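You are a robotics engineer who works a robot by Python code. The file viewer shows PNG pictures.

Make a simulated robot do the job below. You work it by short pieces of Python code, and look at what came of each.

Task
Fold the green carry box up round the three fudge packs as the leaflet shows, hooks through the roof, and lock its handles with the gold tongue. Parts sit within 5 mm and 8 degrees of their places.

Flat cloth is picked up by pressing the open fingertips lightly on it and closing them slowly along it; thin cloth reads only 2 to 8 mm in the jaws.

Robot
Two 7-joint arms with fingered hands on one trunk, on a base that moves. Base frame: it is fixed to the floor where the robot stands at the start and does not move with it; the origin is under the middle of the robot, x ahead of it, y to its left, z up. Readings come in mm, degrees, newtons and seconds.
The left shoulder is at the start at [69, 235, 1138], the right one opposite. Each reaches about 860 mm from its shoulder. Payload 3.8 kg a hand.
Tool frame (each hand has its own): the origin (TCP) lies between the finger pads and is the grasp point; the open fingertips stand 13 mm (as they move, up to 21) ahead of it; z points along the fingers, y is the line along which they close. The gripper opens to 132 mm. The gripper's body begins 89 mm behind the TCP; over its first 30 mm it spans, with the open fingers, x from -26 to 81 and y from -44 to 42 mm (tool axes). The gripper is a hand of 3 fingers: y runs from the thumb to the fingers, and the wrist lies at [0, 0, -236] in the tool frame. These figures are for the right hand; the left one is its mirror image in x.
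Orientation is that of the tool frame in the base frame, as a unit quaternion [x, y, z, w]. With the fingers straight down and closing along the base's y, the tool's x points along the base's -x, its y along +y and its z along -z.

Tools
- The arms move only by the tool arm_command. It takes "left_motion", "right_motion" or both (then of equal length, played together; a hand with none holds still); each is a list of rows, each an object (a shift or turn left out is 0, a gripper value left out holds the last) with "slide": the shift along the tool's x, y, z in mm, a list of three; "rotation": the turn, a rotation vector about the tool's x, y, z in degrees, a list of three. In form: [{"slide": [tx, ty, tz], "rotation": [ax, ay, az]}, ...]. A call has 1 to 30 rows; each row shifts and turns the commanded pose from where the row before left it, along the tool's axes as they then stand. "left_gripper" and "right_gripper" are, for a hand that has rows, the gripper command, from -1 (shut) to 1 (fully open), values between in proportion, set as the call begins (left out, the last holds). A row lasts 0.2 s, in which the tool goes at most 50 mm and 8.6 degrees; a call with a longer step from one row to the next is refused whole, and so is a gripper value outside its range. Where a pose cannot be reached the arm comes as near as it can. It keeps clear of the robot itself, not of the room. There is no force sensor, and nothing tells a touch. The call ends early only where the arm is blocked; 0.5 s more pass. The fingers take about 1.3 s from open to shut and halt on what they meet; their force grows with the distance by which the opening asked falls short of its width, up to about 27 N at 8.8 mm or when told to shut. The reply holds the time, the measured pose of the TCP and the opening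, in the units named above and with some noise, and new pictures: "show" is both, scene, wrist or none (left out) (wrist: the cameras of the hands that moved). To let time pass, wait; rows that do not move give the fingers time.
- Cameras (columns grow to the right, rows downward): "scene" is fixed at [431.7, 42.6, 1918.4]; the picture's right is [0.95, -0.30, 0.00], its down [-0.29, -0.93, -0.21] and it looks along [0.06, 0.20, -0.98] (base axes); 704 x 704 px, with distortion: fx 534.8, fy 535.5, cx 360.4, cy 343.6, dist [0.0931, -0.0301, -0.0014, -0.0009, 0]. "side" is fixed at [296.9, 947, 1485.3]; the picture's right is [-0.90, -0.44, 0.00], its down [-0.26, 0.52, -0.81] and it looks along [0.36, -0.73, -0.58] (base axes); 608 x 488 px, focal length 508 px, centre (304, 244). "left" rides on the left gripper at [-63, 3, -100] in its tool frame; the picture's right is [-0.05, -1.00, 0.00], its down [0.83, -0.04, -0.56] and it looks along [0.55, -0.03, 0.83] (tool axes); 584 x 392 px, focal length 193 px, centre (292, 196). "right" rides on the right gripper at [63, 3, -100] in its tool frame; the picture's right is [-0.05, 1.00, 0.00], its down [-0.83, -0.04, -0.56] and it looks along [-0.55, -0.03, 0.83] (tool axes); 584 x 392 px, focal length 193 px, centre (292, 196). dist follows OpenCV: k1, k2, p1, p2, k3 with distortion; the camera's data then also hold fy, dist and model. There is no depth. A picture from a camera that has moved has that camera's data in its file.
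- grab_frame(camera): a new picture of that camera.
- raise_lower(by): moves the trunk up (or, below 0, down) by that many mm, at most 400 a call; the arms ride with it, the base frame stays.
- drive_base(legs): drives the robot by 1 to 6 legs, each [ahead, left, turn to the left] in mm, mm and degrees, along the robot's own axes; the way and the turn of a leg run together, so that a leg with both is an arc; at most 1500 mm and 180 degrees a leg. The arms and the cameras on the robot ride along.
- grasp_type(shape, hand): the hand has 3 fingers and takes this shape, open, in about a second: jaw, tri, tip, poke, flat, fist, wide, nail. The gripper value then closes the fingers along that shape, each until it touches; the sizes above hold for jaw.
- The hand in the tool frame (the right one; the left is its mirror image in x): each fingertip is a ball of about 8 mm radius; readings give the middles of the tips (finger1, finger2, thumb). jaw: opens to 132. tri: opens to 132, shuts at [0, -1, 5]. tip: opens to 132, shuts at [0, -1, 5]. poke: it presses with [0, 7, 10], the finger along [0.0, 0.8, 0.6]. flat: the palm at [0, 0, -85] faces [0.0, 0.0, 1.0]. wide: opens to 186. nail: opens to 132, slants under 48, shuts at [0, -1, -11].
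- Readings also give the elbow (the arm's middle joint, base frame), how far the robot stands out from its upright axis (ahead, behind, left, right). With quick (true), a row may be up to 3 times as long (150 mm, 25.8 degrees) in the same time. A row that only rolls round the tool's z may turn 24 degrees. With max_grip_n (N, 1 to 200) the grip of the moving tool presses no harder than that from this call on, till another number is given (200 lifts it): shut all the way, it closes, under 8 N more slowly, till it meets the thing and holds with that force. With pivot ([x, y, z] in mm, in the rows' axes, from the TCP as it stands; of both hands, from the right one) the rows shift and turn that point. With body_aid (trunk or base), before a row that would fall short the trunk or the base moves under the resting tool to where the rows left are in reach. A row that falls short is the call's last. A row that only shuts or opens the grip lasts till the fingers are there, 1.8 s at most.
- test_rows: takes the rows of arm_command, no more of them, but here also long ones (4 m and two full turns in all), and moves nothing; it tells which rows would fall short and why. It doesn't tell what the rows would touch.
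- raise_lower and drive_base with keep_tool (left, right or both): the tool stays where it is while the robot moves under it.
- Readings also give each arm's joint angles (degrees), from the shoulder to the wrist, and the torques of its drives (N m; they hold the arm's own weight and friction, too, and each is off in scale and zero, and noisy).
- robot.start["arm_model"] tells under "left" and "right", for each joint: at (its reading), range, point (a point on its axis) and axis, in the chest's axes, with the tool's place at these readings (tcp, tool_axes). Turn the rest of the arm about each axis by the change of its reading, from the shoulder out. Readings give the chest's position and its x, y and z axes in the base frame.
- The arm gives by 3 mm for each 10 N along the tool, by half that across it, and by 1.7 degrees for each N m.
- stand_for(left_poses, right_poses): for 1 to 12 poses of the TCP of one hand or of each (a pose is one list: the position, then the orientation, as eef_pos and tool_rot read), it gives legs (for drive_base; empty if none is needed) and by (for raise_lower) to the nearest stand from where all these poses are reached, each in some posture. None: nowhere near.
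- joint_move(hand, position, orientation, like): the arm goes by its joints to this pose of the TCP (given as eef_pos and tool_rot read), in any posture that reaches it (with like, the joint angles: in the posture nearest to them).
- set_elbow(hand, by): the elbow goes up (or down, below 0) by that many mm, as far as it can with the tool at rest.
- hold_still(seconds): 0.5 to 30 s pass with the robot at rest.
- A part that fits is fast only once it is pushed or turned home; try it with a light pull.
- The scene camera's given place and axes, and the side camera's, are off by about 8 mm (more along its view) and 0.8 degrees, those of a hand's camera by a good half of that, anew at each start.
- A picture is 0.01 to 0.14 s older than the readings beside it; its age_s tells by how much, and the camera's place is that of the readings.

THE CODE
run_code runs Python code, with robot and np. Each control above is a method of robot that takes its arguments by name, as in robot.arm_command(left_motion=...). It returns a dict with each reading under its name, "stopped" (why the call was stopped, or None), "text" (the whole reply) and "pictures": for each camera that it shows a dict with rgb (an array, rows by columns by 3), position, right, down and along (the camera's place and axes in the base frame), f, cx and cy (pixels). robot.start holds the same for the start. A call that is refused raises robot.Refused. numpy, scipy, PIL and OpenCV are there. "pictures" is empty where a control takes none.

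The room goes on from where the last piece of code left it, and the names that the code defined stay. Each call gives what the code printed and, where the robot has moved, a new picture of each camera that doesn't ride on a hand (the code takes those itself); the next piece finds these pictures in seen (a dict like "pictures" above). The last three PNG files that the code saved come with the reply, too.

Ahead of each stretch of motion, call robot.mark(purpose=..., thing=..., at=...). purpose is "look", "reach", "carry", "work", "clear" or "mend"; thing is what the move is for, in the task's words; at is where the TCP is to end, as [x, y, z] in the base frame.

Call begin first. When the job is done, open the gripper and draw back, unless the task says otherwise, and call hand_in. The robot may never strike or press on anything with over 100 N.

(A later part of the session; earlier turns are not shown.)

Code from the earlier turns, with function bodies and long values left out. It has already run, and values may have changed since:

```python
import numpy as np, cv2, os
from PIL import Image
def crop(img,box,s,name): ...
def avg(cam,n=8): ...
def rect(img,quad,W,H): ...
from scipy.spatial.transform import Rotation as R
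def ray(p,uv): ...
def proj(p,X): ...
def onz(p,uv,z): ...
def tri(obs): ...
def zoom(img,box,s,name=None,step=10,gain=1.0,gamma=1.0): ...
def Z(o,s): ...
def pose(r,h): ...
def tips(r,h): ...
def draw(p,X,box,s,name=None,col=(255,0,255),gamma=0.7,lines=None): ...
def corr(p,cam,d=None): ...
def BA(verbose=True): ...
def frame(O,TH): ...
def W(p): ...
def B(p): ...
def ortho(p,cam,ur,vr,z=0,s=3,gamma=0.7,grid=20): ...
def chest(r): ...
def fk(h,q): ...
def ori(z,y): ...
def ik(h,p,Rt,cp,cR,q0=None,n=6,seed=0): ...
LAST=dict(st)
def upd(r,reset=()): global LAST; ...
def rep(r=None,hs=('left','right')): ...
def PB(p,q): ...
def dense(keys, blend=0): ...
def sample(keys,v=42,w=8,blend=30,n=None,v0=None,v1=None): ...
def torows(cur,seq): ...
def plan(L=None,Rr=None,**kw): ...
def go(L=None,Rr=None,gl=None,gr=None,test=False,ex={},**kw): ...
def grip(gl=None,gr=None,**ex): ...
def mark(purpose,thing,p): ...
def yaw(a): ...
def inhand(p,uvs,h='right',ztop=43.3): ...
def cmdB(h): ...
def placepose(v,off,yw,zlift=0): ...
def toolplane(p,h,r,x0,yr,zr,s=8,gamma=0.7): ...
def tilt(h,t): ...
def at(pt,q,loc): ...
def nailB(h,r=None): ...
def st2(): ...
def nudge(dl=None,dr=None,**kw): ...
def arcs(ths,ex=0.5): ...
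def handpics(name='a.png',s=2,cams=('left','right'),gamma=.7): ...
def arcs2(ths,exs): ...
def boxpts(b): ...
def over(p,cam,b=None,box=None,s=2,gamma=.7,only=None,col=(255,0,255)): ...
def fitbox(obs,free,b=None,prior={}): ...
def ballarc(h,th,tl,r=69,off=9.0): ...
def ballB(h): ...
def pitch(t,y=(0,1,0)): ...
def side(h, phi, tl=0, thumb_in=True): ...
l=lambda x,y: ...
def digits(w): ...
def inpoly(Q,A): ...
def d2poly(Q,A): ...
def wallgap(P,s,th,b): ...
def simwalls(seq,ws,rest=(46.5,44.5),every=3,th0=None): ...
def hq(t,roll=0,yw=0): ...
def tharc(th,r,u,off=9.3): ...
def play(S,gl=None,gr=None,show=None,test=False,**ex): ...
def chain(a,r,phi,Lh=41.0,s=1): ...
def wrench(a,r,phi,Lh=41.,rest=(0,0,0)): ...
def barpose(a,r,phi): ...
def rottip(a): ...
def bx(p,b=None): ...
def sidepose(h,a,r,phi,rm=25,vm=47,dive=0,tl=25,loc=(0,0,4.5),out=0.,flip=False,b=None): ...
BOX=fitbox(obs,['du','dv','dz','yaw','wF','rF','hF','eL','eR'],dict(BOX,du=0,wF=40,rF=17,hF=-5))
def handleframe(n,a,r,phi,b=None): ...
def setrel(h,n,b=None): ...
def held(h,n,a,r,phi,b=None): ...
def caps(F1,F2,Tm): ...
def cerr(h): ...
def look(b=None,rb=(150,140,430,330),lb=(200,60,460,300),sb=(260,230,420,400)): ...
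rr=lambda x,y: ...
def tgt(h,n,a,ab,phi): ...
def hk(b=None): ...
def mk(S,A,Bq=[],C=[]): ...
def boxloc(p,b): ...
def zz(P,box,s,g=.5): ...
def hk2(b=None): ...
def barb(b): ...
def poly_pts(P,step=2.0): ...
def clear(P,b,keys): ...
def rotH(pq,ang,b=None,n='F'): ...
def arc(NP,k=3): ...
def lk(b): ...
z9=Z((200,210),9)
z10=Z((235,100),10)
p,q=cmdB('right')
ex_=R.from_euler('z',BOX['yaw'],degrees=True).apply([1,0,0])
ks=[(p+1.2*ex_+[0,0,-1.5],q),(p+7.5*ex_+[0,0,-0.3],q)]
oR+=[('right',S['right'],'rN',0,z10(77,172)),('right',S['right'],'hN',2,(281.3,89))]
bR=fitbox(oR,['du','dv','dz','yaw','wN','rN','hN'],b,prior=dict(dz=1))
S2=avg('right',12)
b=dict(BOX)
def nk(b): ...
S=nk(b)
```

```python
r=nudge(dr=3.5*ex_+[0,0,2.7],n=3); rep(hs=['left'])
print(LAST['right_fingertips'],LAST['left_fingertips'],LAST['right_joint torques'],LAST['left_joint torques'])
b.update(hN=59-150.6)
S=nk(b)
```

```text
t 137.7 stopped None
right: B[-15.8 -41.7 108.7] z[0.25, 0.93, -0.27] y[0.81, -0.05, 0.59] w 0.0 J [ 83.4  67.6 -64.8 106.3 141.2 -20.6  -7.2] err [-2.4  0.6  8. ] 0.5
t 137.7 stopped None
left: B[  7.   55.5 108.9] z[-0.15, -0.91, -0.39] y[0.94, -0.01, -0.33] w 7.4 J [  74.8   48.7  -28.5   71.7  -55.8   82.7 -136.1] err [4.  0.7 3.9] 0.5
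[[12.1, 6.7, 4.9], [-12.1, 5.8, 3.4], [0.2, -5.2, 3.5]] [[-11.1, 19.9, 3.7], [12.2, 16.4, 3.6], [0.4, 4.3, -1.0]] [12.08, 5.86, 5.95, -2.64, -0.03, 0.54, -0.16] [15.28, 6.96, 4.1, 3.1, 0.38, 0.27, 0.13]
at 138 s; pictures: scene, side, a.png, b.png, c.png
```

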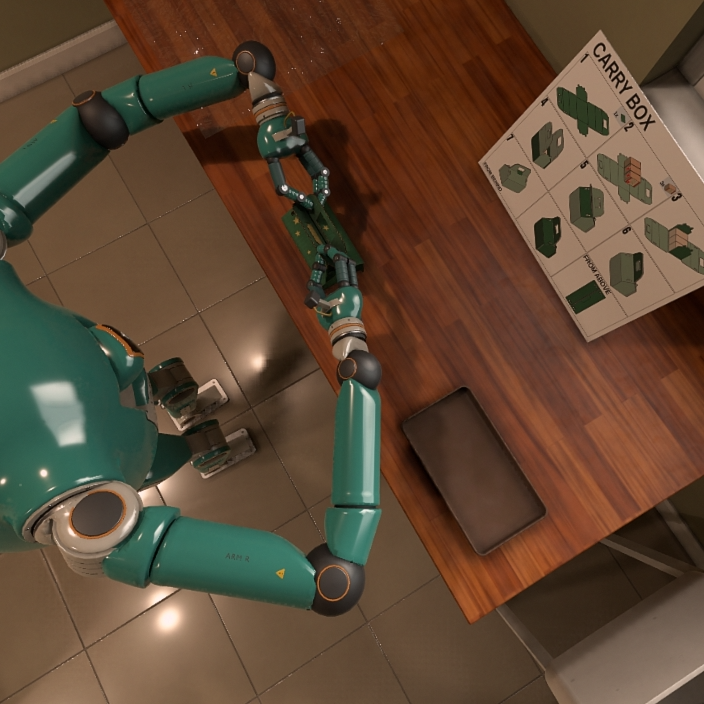

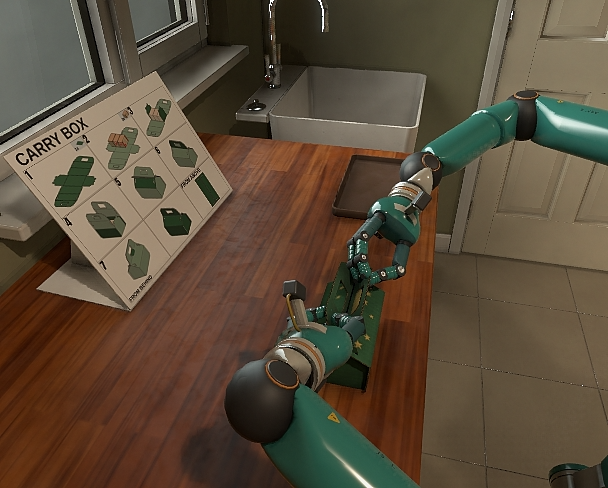

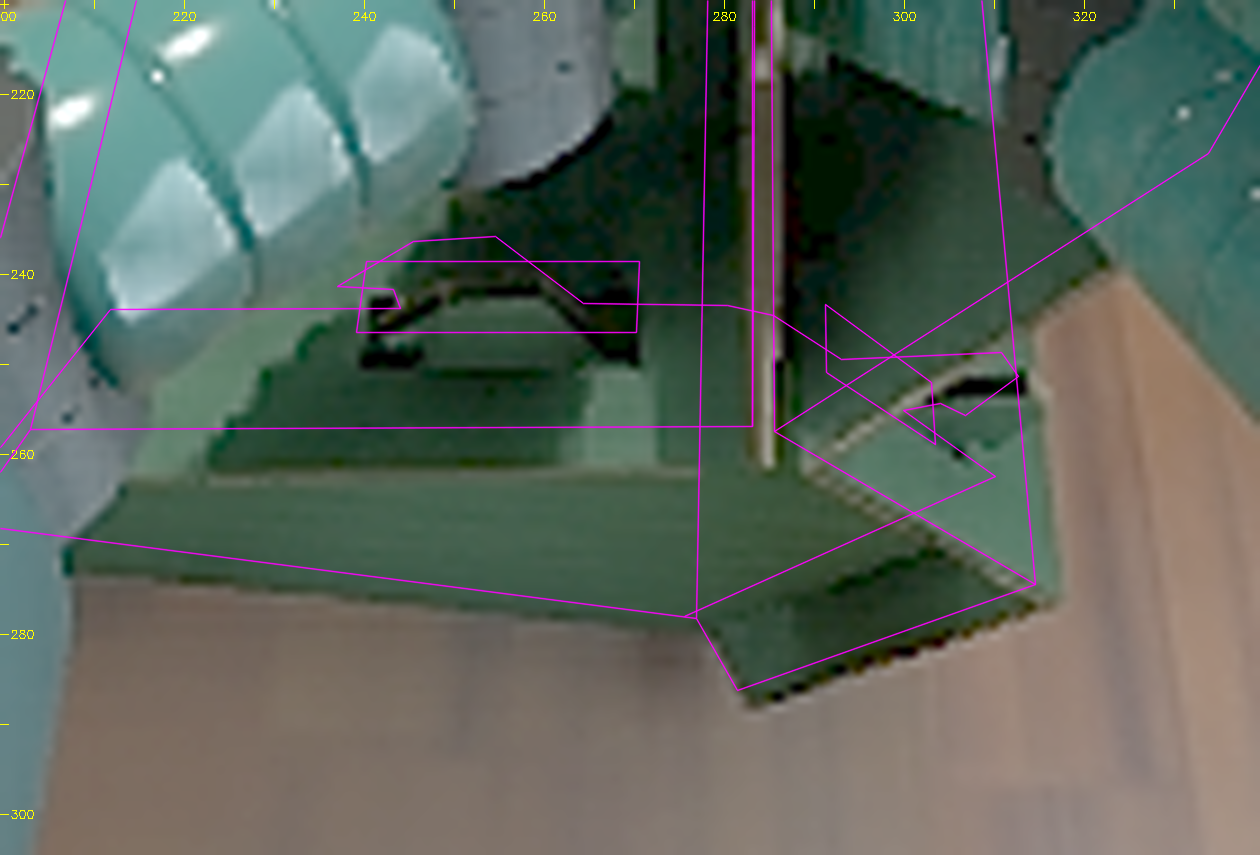

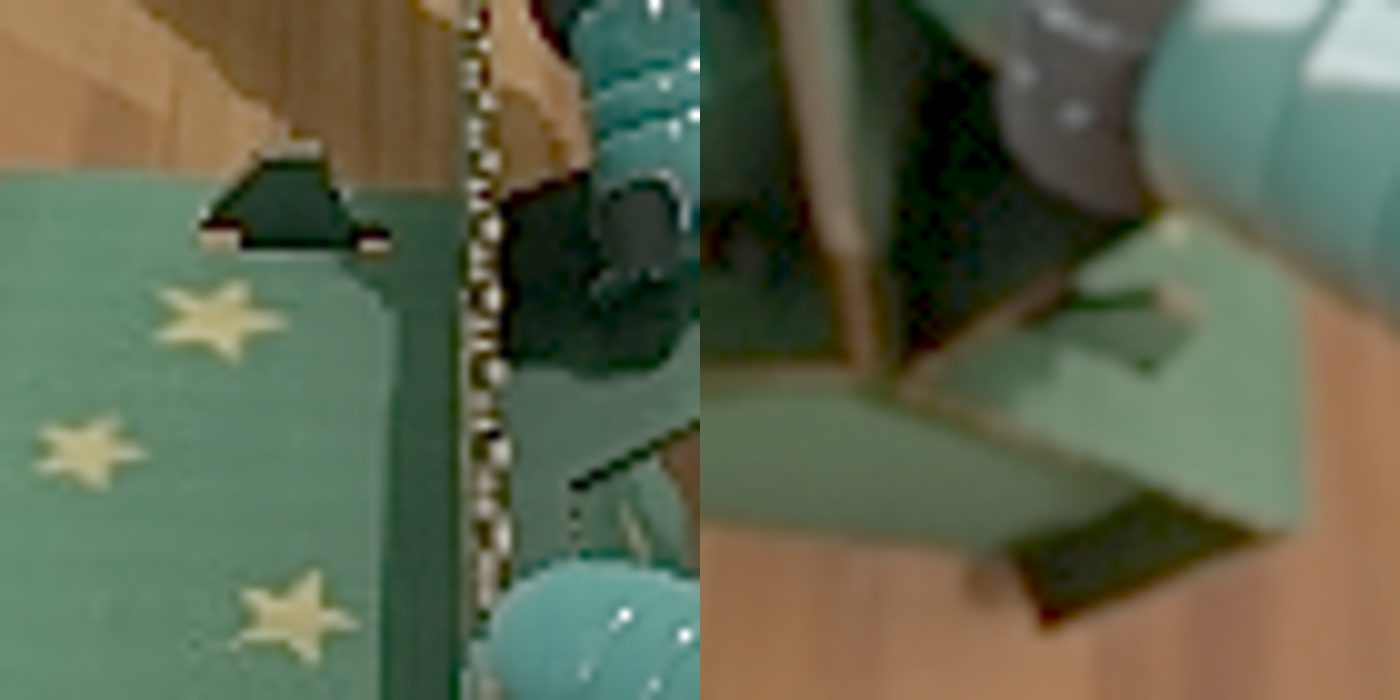

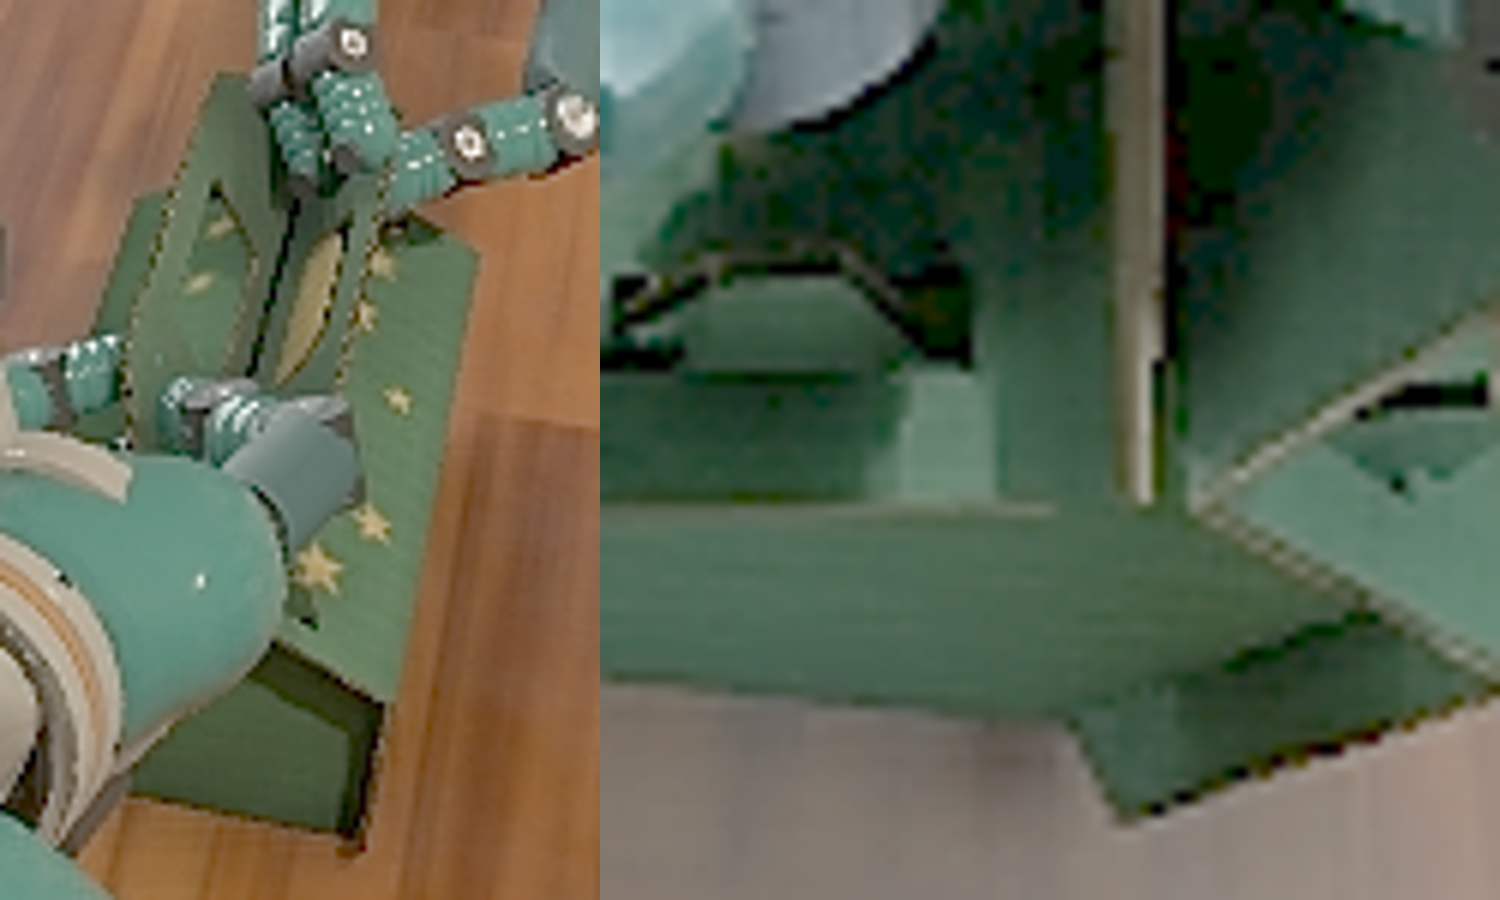

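```python
mark('work','light pull on the near roof',cmdB('right')[0]+[-4,0,4])
r=nudge(dr=-4*ex_+[0,0,4],n=2); rep(hs=['left'])
print(LAST['right_fingertips'],LAST['left_fingertips'],LAST['right_joint torques'],LAST['left_joint torques'])
S=nk(b)
```

```text
t 138.4 stopped None
right: B[-16.2 -41.8 108.5] z[0.25, 0.93, -0.27] y[0.81, -0.05, 0.58] w 0.0 J [ 83.7  68.1 -65.2 106.9 140.7 -20.   -6.6] err [1.2 0.3 3.8] 0.2
t 138.4 stopped None
left: B[  7.3  55.5 108.8] z[-0.15, -0.91, -0.39] y[0.94, -0.01, -0.34] w 7.4 J [  74.8   48.7  -28.5   71.7  -55.8   82.7 -136. ] err [4.3 0.7 3.8] 0.4
[[12.1, 6.7, 4.9], [-11.9, 5.9, 4.5], [0.2, -5.2, 3.5]] [[-11.1, 19.9, 3.7], [12.2, 16.4, 3.6], [0.4, 4.3, -1.0]] [14.16, 5.45, 7.48, -0.09, 0.39, 0.05, -0.07] [15.46, 7.34, 4.13, 2.99, 0.2, 0.15, 0.12]
at 138 s; pictures: scene, side, a.png, b.png, c.png
```

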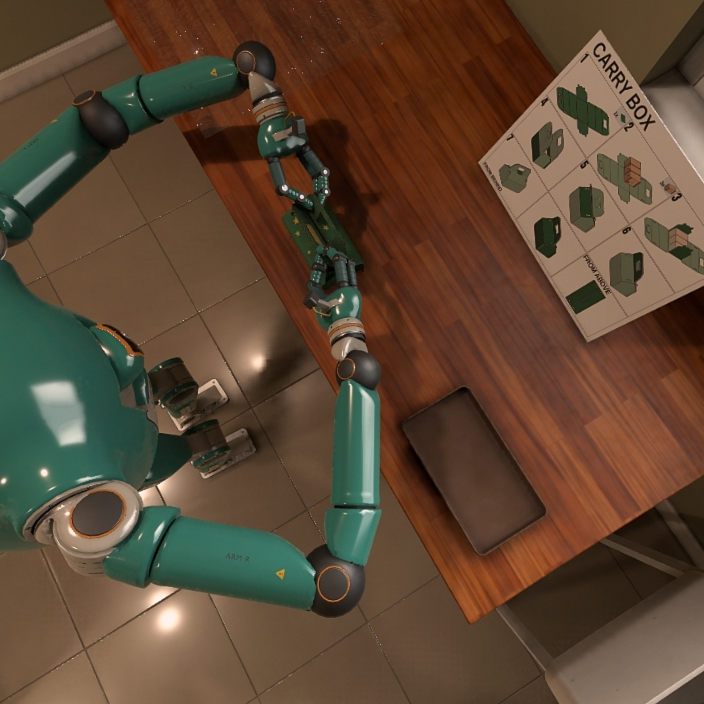

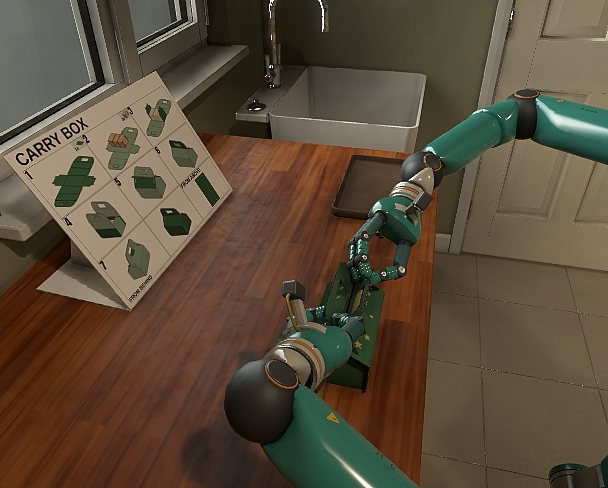

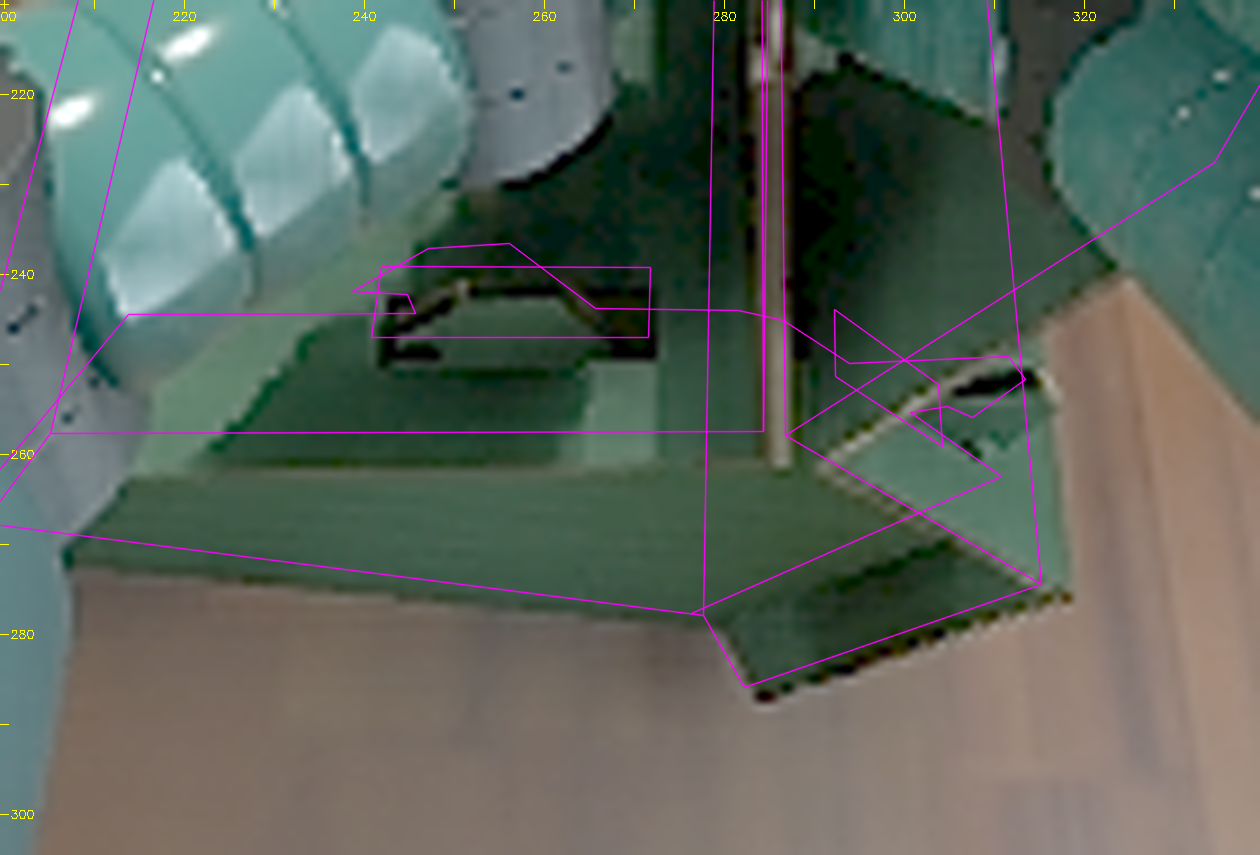

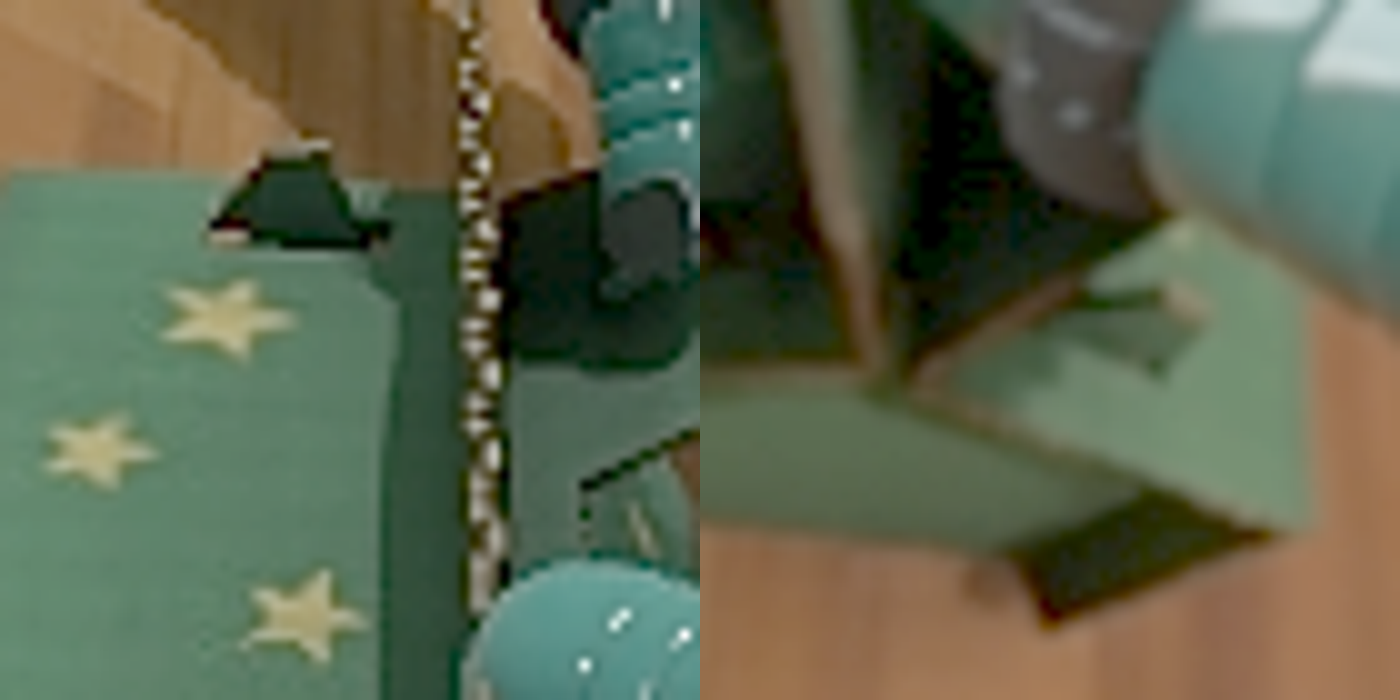

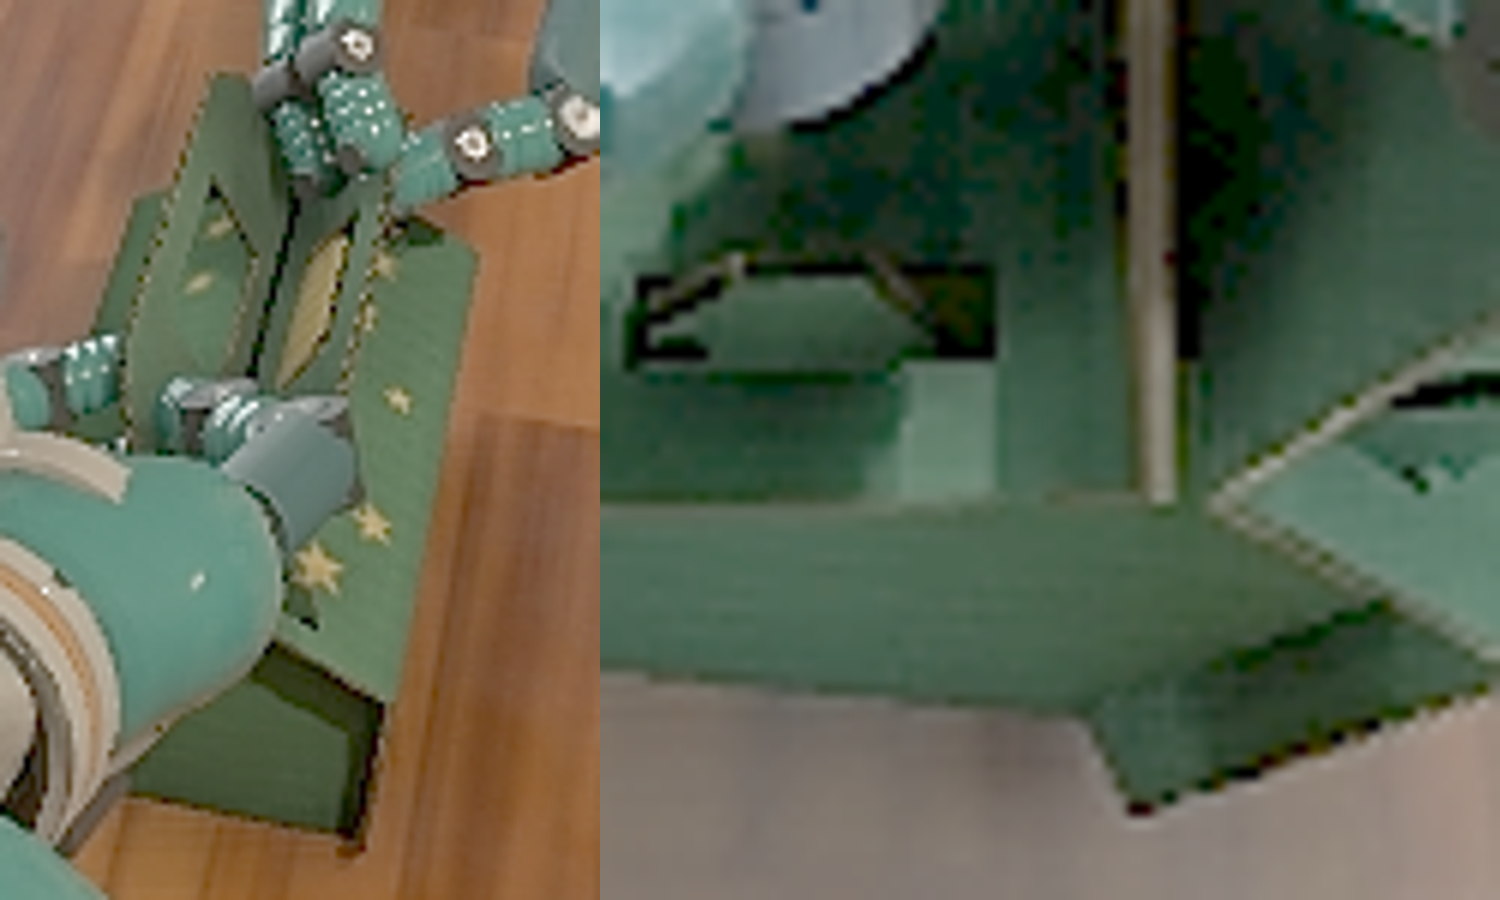

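```python
pl,ql=cmdB('left'); pr,qr=cmdB('right')
Lk=[(pl+ql.apply([-2,3,-1]),ql),(pl+ql.apply([-6,5,-16]),ql),(pl+ql.apply([-8,0,-42]),ql)]
Rk=[(pr+[0,0,-2],qr),(pr+[0,0,-2]+qr.apply([2,0,-16]),qr),(pr+[0,0,-2]+qr.apply([4,0,-46]),qr)]
Sx={'left':[PB(*Lk[0]),PB((Lk[0][0]*0.7+Lk[1][0]*0.3),ql),PB(*Lk[1]),PB(*Lk[2])],'right':[PB(*Rk[0]),PB((Rk[0][0]*0.7+Rk[1][0]*0.3),qr),PB(*Rk[1]),PB(*Rk[2])]}
mark('clear','handles',Rk[-1][0])
r=play(Sx,gl=12,gr=12,max_grip_n=200); rep()
print(LAST['right_fingertips'],LAST['left_fingertips'])
b=dict(BOX); b.update(wN=87.3,rN=63.7,hN=90-151,hF=90-150.6,du=5,yaw=-1)
S=lk(b)
```

```text
t 139.7 stopped None
left: B[ 14.9  90.5 130.5] z[-0.16, -0.91, -0.39] y[0.94, -0.02, -0.34] w 12.2 J [  76.8   51.2  -26.9   67.6  -53.7   87.9 -137. ] err [3.  1.1 2. ] 0.3
right: B[-29.  -84.8 121.5] z[0.25, 0.93, -0.28] y[0.81, -0.05, 0.58] w 12.7 J [ 76.8  74.1 -56.3 110.1 141.1 -25.4  -6.7] err [ 2.1 -1.5  3. ] 0.2
[[11.3, 13.5, 5.4], [-12.0, 14.8, 4.8], [-0.7, -15.1, 3.5]] [[-12.3, 14.1, 5.3], [12.4, 14.3, 3.1], [0.6, -9.8, 3.4]]
at 140 s; pictures: scene, side, a.png, b.png, c.png
```

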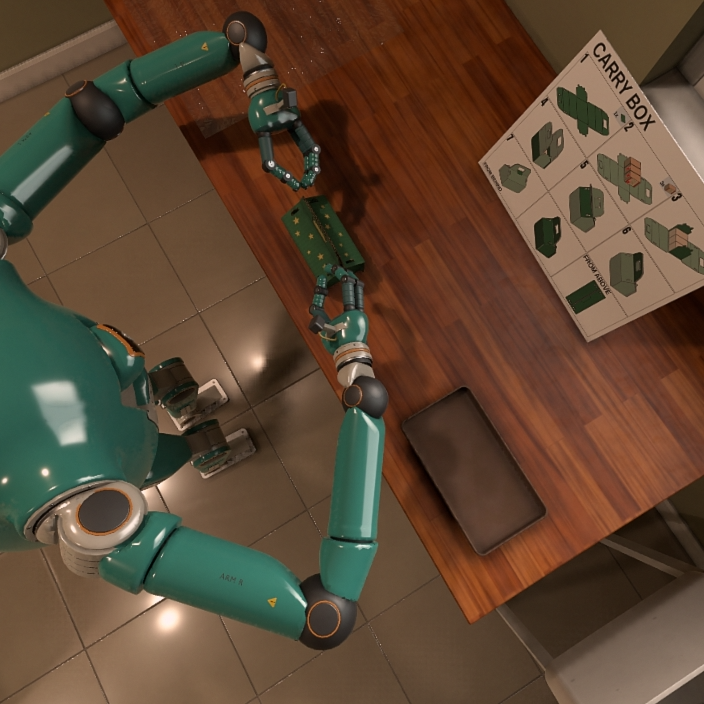

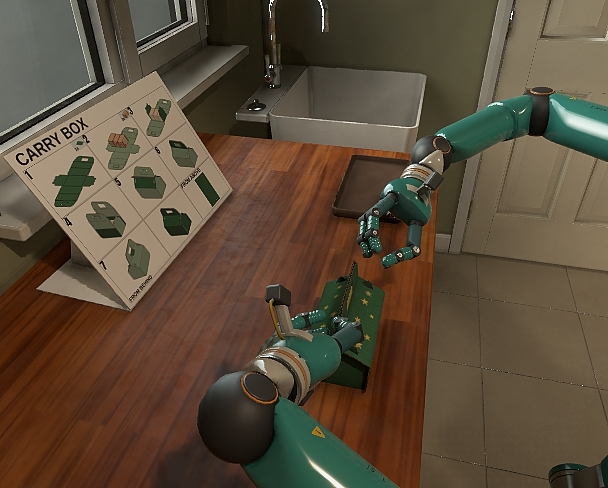

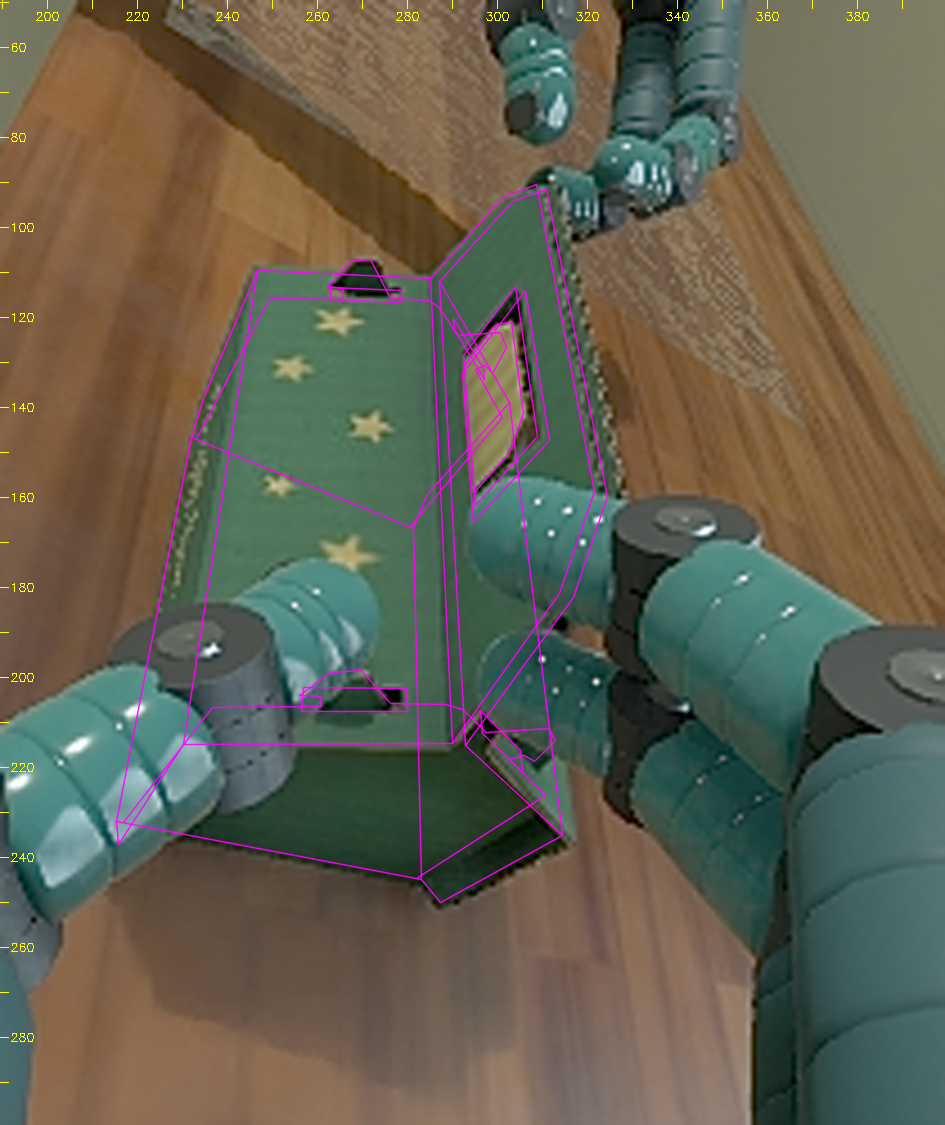

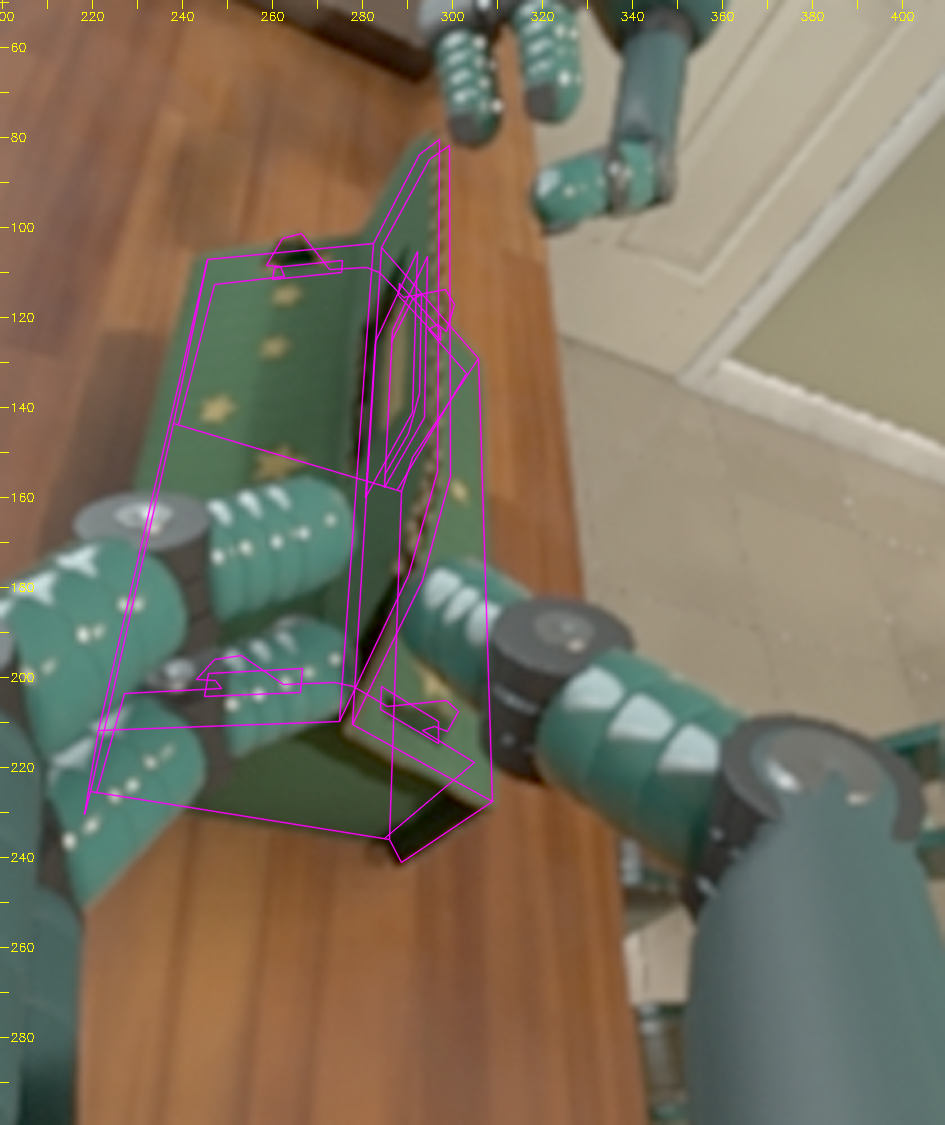

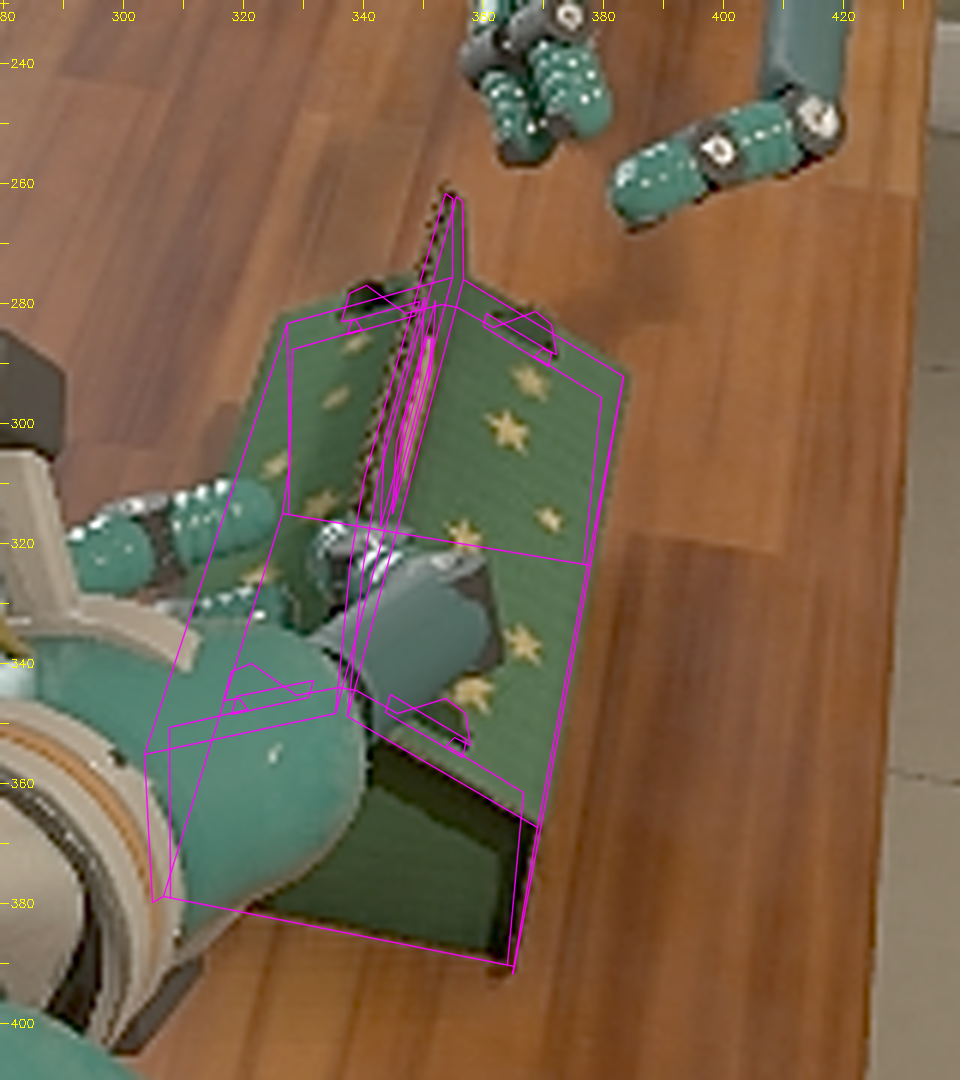

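```python
S={c:avg(c,8) for c in ('right','left','side','scene')}
Image.fromarray(over(S['right'],'right',None,box=(225,80,345,260),s=7,gamma=.55) if False else zz(S['right'],(225,80,345,260),7,.55)).save('a.png')
Image.fromarray(zz(S['left'],(225,70,325,250),7,.5)).save('b.png')
Image.fromarray(np.hstack([zz(S['side'],(305,255,395,400),7,.5),zz(S['scene'],(275,165,375,310),7,.5)])).save('c.png')
```

```text
at 140 s; pictures: a.png, b.png, c.png
```

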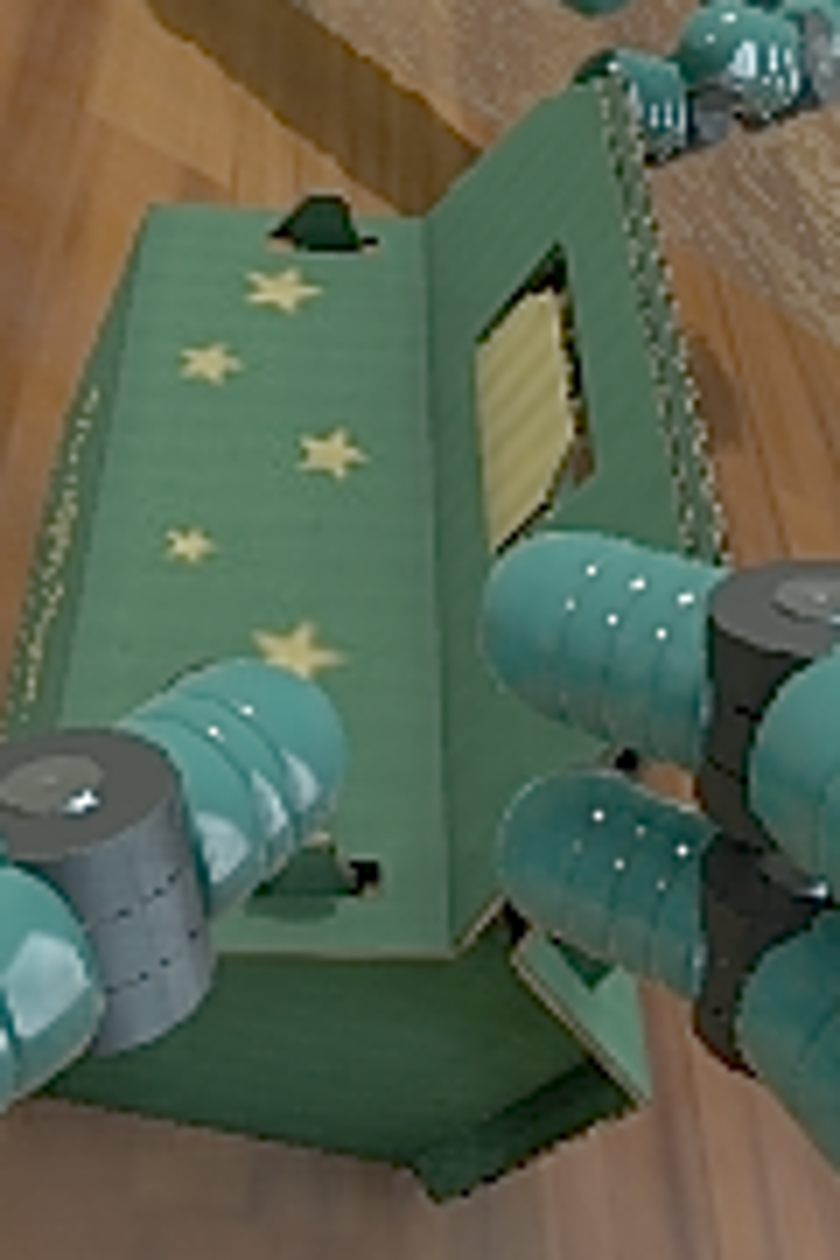

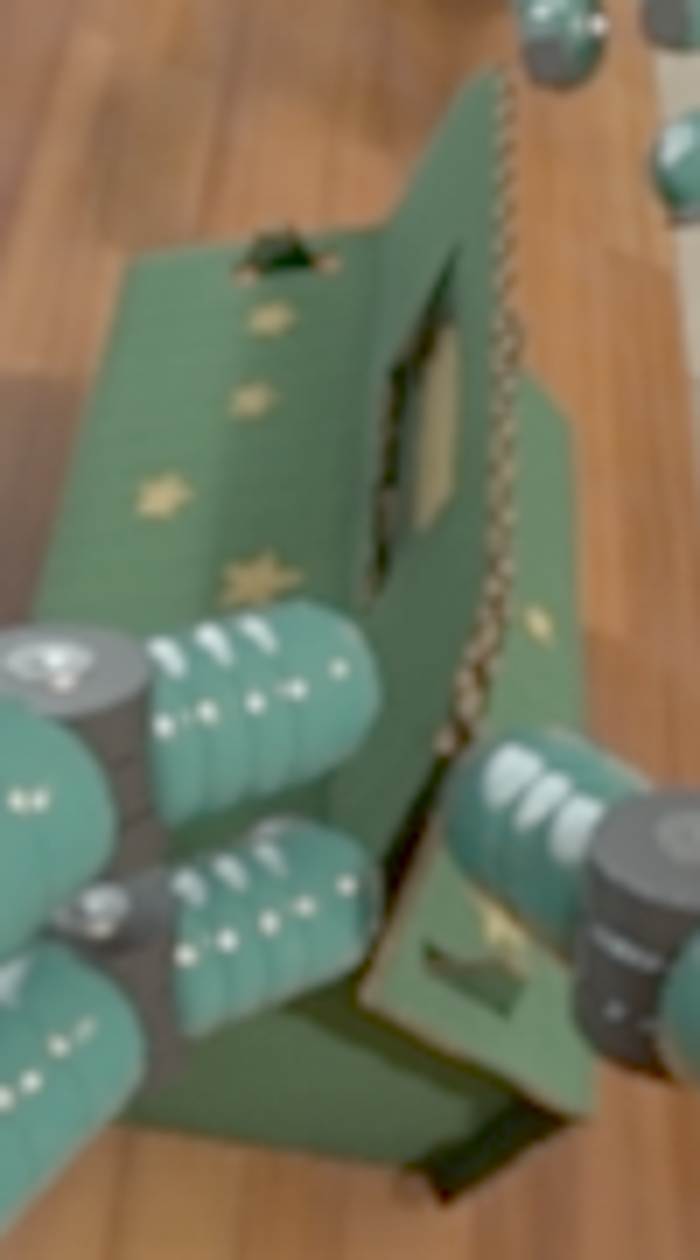

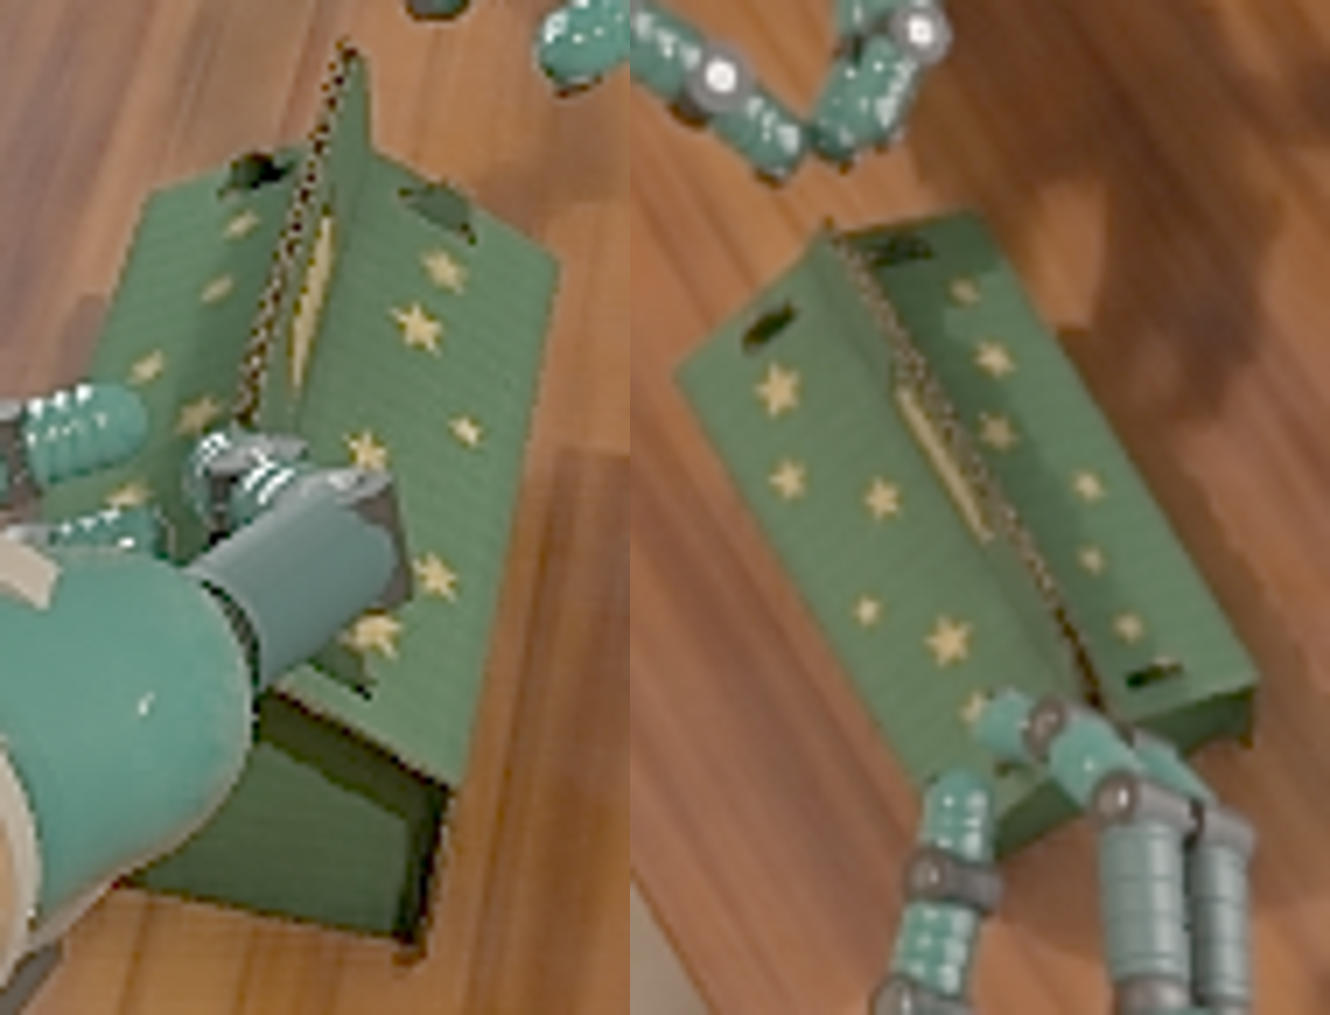

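```python
za=Z((225,80),7); zb=Z((225,70),7); zs=Z((305,255),7); zc=Z((185,165),7)
oR=[('right',S['right'],k,i,za(*uv)) for k,i,uv in [('rN',0,(150,207)),('rN',1,(424,220)),('rN',2,(455,952)),('rF',2,(512,958)),('rF',3,(648,1100)),('wF',4,(440,1203)),('wF',5,(410,1165)),('oN',1,(562,240)),('oN',2,(597,468)),('oN',0,(478,343)),('hN',2,(603,82)),('hN',1,(535,110))]]
oL=[('left',S['left'],k,i,zb(*uv)) for k,i,uv in [('rF',3,(128,260)),('rF',2,(382,226)),('hF',3,(497,65)),('rN',1,(365,998)),('rN',0,(585,1118)),('wN',1,(445,1205)),('rN',3,(572,420)),('oF',2,(460,240)),('oF',3,(392,372)),('oF',0,(368,610))]]
oS=[('side',S['side'],k,i,zs(*uv)) for k,i,uv in [('rN',3,(558,262)),('rN',0,(458,787)),('rF',3,(150,192)),('wN',1,(418,955)),('hN',3,(355,48))]]
oS+=[('scene',S['scene'],k,i,zc(*uv)) for k,i,uv in [('rN',0,(675,372)),('rF',0,(975,210)),('rF',3,(1258,680))]]
fr=['du','dv','dz','yaw','wN','rN','hN','wF','rF','hF']
pri=dict(dz=1,wN=2,wF=2,rN=2,rF=2,hN=20,hF=20)
FB={}
for nm,o_ in (('R',oR),('L',oL),('all',oR+oL+oS)):
    b1=fitbox(o_,fr,b,prior=pri); FB[nm]=b1
    print(nm,'abs',round(b1['wN']+b1['rN'],1),round(b1['wF']+b1['rF'],1),'phi',round(b1['wN']+b1['rN']+b1['hN'],1),round(b1['wF']+b1['rF']+b1['hF'],1),chain(b1['wN'],b1['rN'],90)[2],chain(b1['wF'],b1['rF'],90)[2],'tongue hinge',boxpts(b1)['oN'][[0,3]].mean(0))
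```

```text
{'du': 4.8, 'dv': 3.1, 'dz': -3.0, 'yaw': -1.1, 'wN': 86.7, 'rN': 64.0, 'hN': -58.1, 'wF': 85.9, 'rF': 62.2, 'hF': -60.6} res [ 0.2  0.7 -0.2  0.3 -0.1 -0.1 -0.   0.1 -0.6 -0.1  0.2 -0.3  0.1 -0.1  0.2 -0.2  0.1  0.9 -0.2  0.1 -0.7  0.   1.1 -1.4  0.4 -0.3 -1.2  0.1 -0.   0.1  0. ]
R abs 150.6 148.1 phi 92.5 87.5 [ 2.6 84.7] [ 4.6 86.6] tongue hinge [ 2.7  3.1 94.7]
{'du': 6.0, 'dv': 5.5, 'dz': -3.5, 'yaw': -1.2, 'wN': 86.9, 'rN': 64.3, 'hN': -61.0, 'wF': 85.8, 'rF': 62.0, 'hF': -54.8} res [ 0.1  0.1  0.5 -0.3  0.3 -0.3  0.  -0.5  0.2 -0.5 -0.2  0.4 -0.5  0.2 -0.  -0.5 -0.6  0.7 -0.   1.7 -0.  -0.2 -1.2  0.3 -0.2  0.   0.3]
L abs 151.1 147.8 phi 90.1 92.9 [ 2.2 84.3] [ 4.8 86.8] tongue hinge [ 3.9  5.6 93.9]
{'du': 5.7, 'dv': 4.2, 'dz': -3.5, 'yaw': -1.3, 'wN': 86.4, 'rN': 64.5, 'hN': -58.9, 'wF': 85.4, 'rF': 63.1, 'hF': -55.8} res [ 0.9  0.8  0.2  0.6 -0.3 -0.8 -0.  -0.4 -0.4 -0.5  0.4 -0.9  0.2 -0.6  0.1 -0.1 -0.3  0.7 -0.1  0.3 -0.9  0.3  1.2 -1.1  0.3 -0.5  0.7 -0.4  0.3 -0.3  1.
 -1.7  0.6 -1.5 -0.  -0.6  0.1 -0.2  0.  -0.6 -0.5  0.5  0.1  1.1 -0.4  0.5 -0.9  0.6 -0.4  1.2  0.   0.8 -0.3  0.7  0.5  0.7  0.4  0.7  0.6  0.6 -0.1 -0.4
 -1.4  0.4  0.4  0.1  0.2]
all abs 150.9 148.6 phi 91.9 92.8 [ 2.8 84.5] [ 4.8 86.2] tongue hinge [ 3.3  4.2 94. ]
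at 140 s; pictures: none, as the robot has not moved
```

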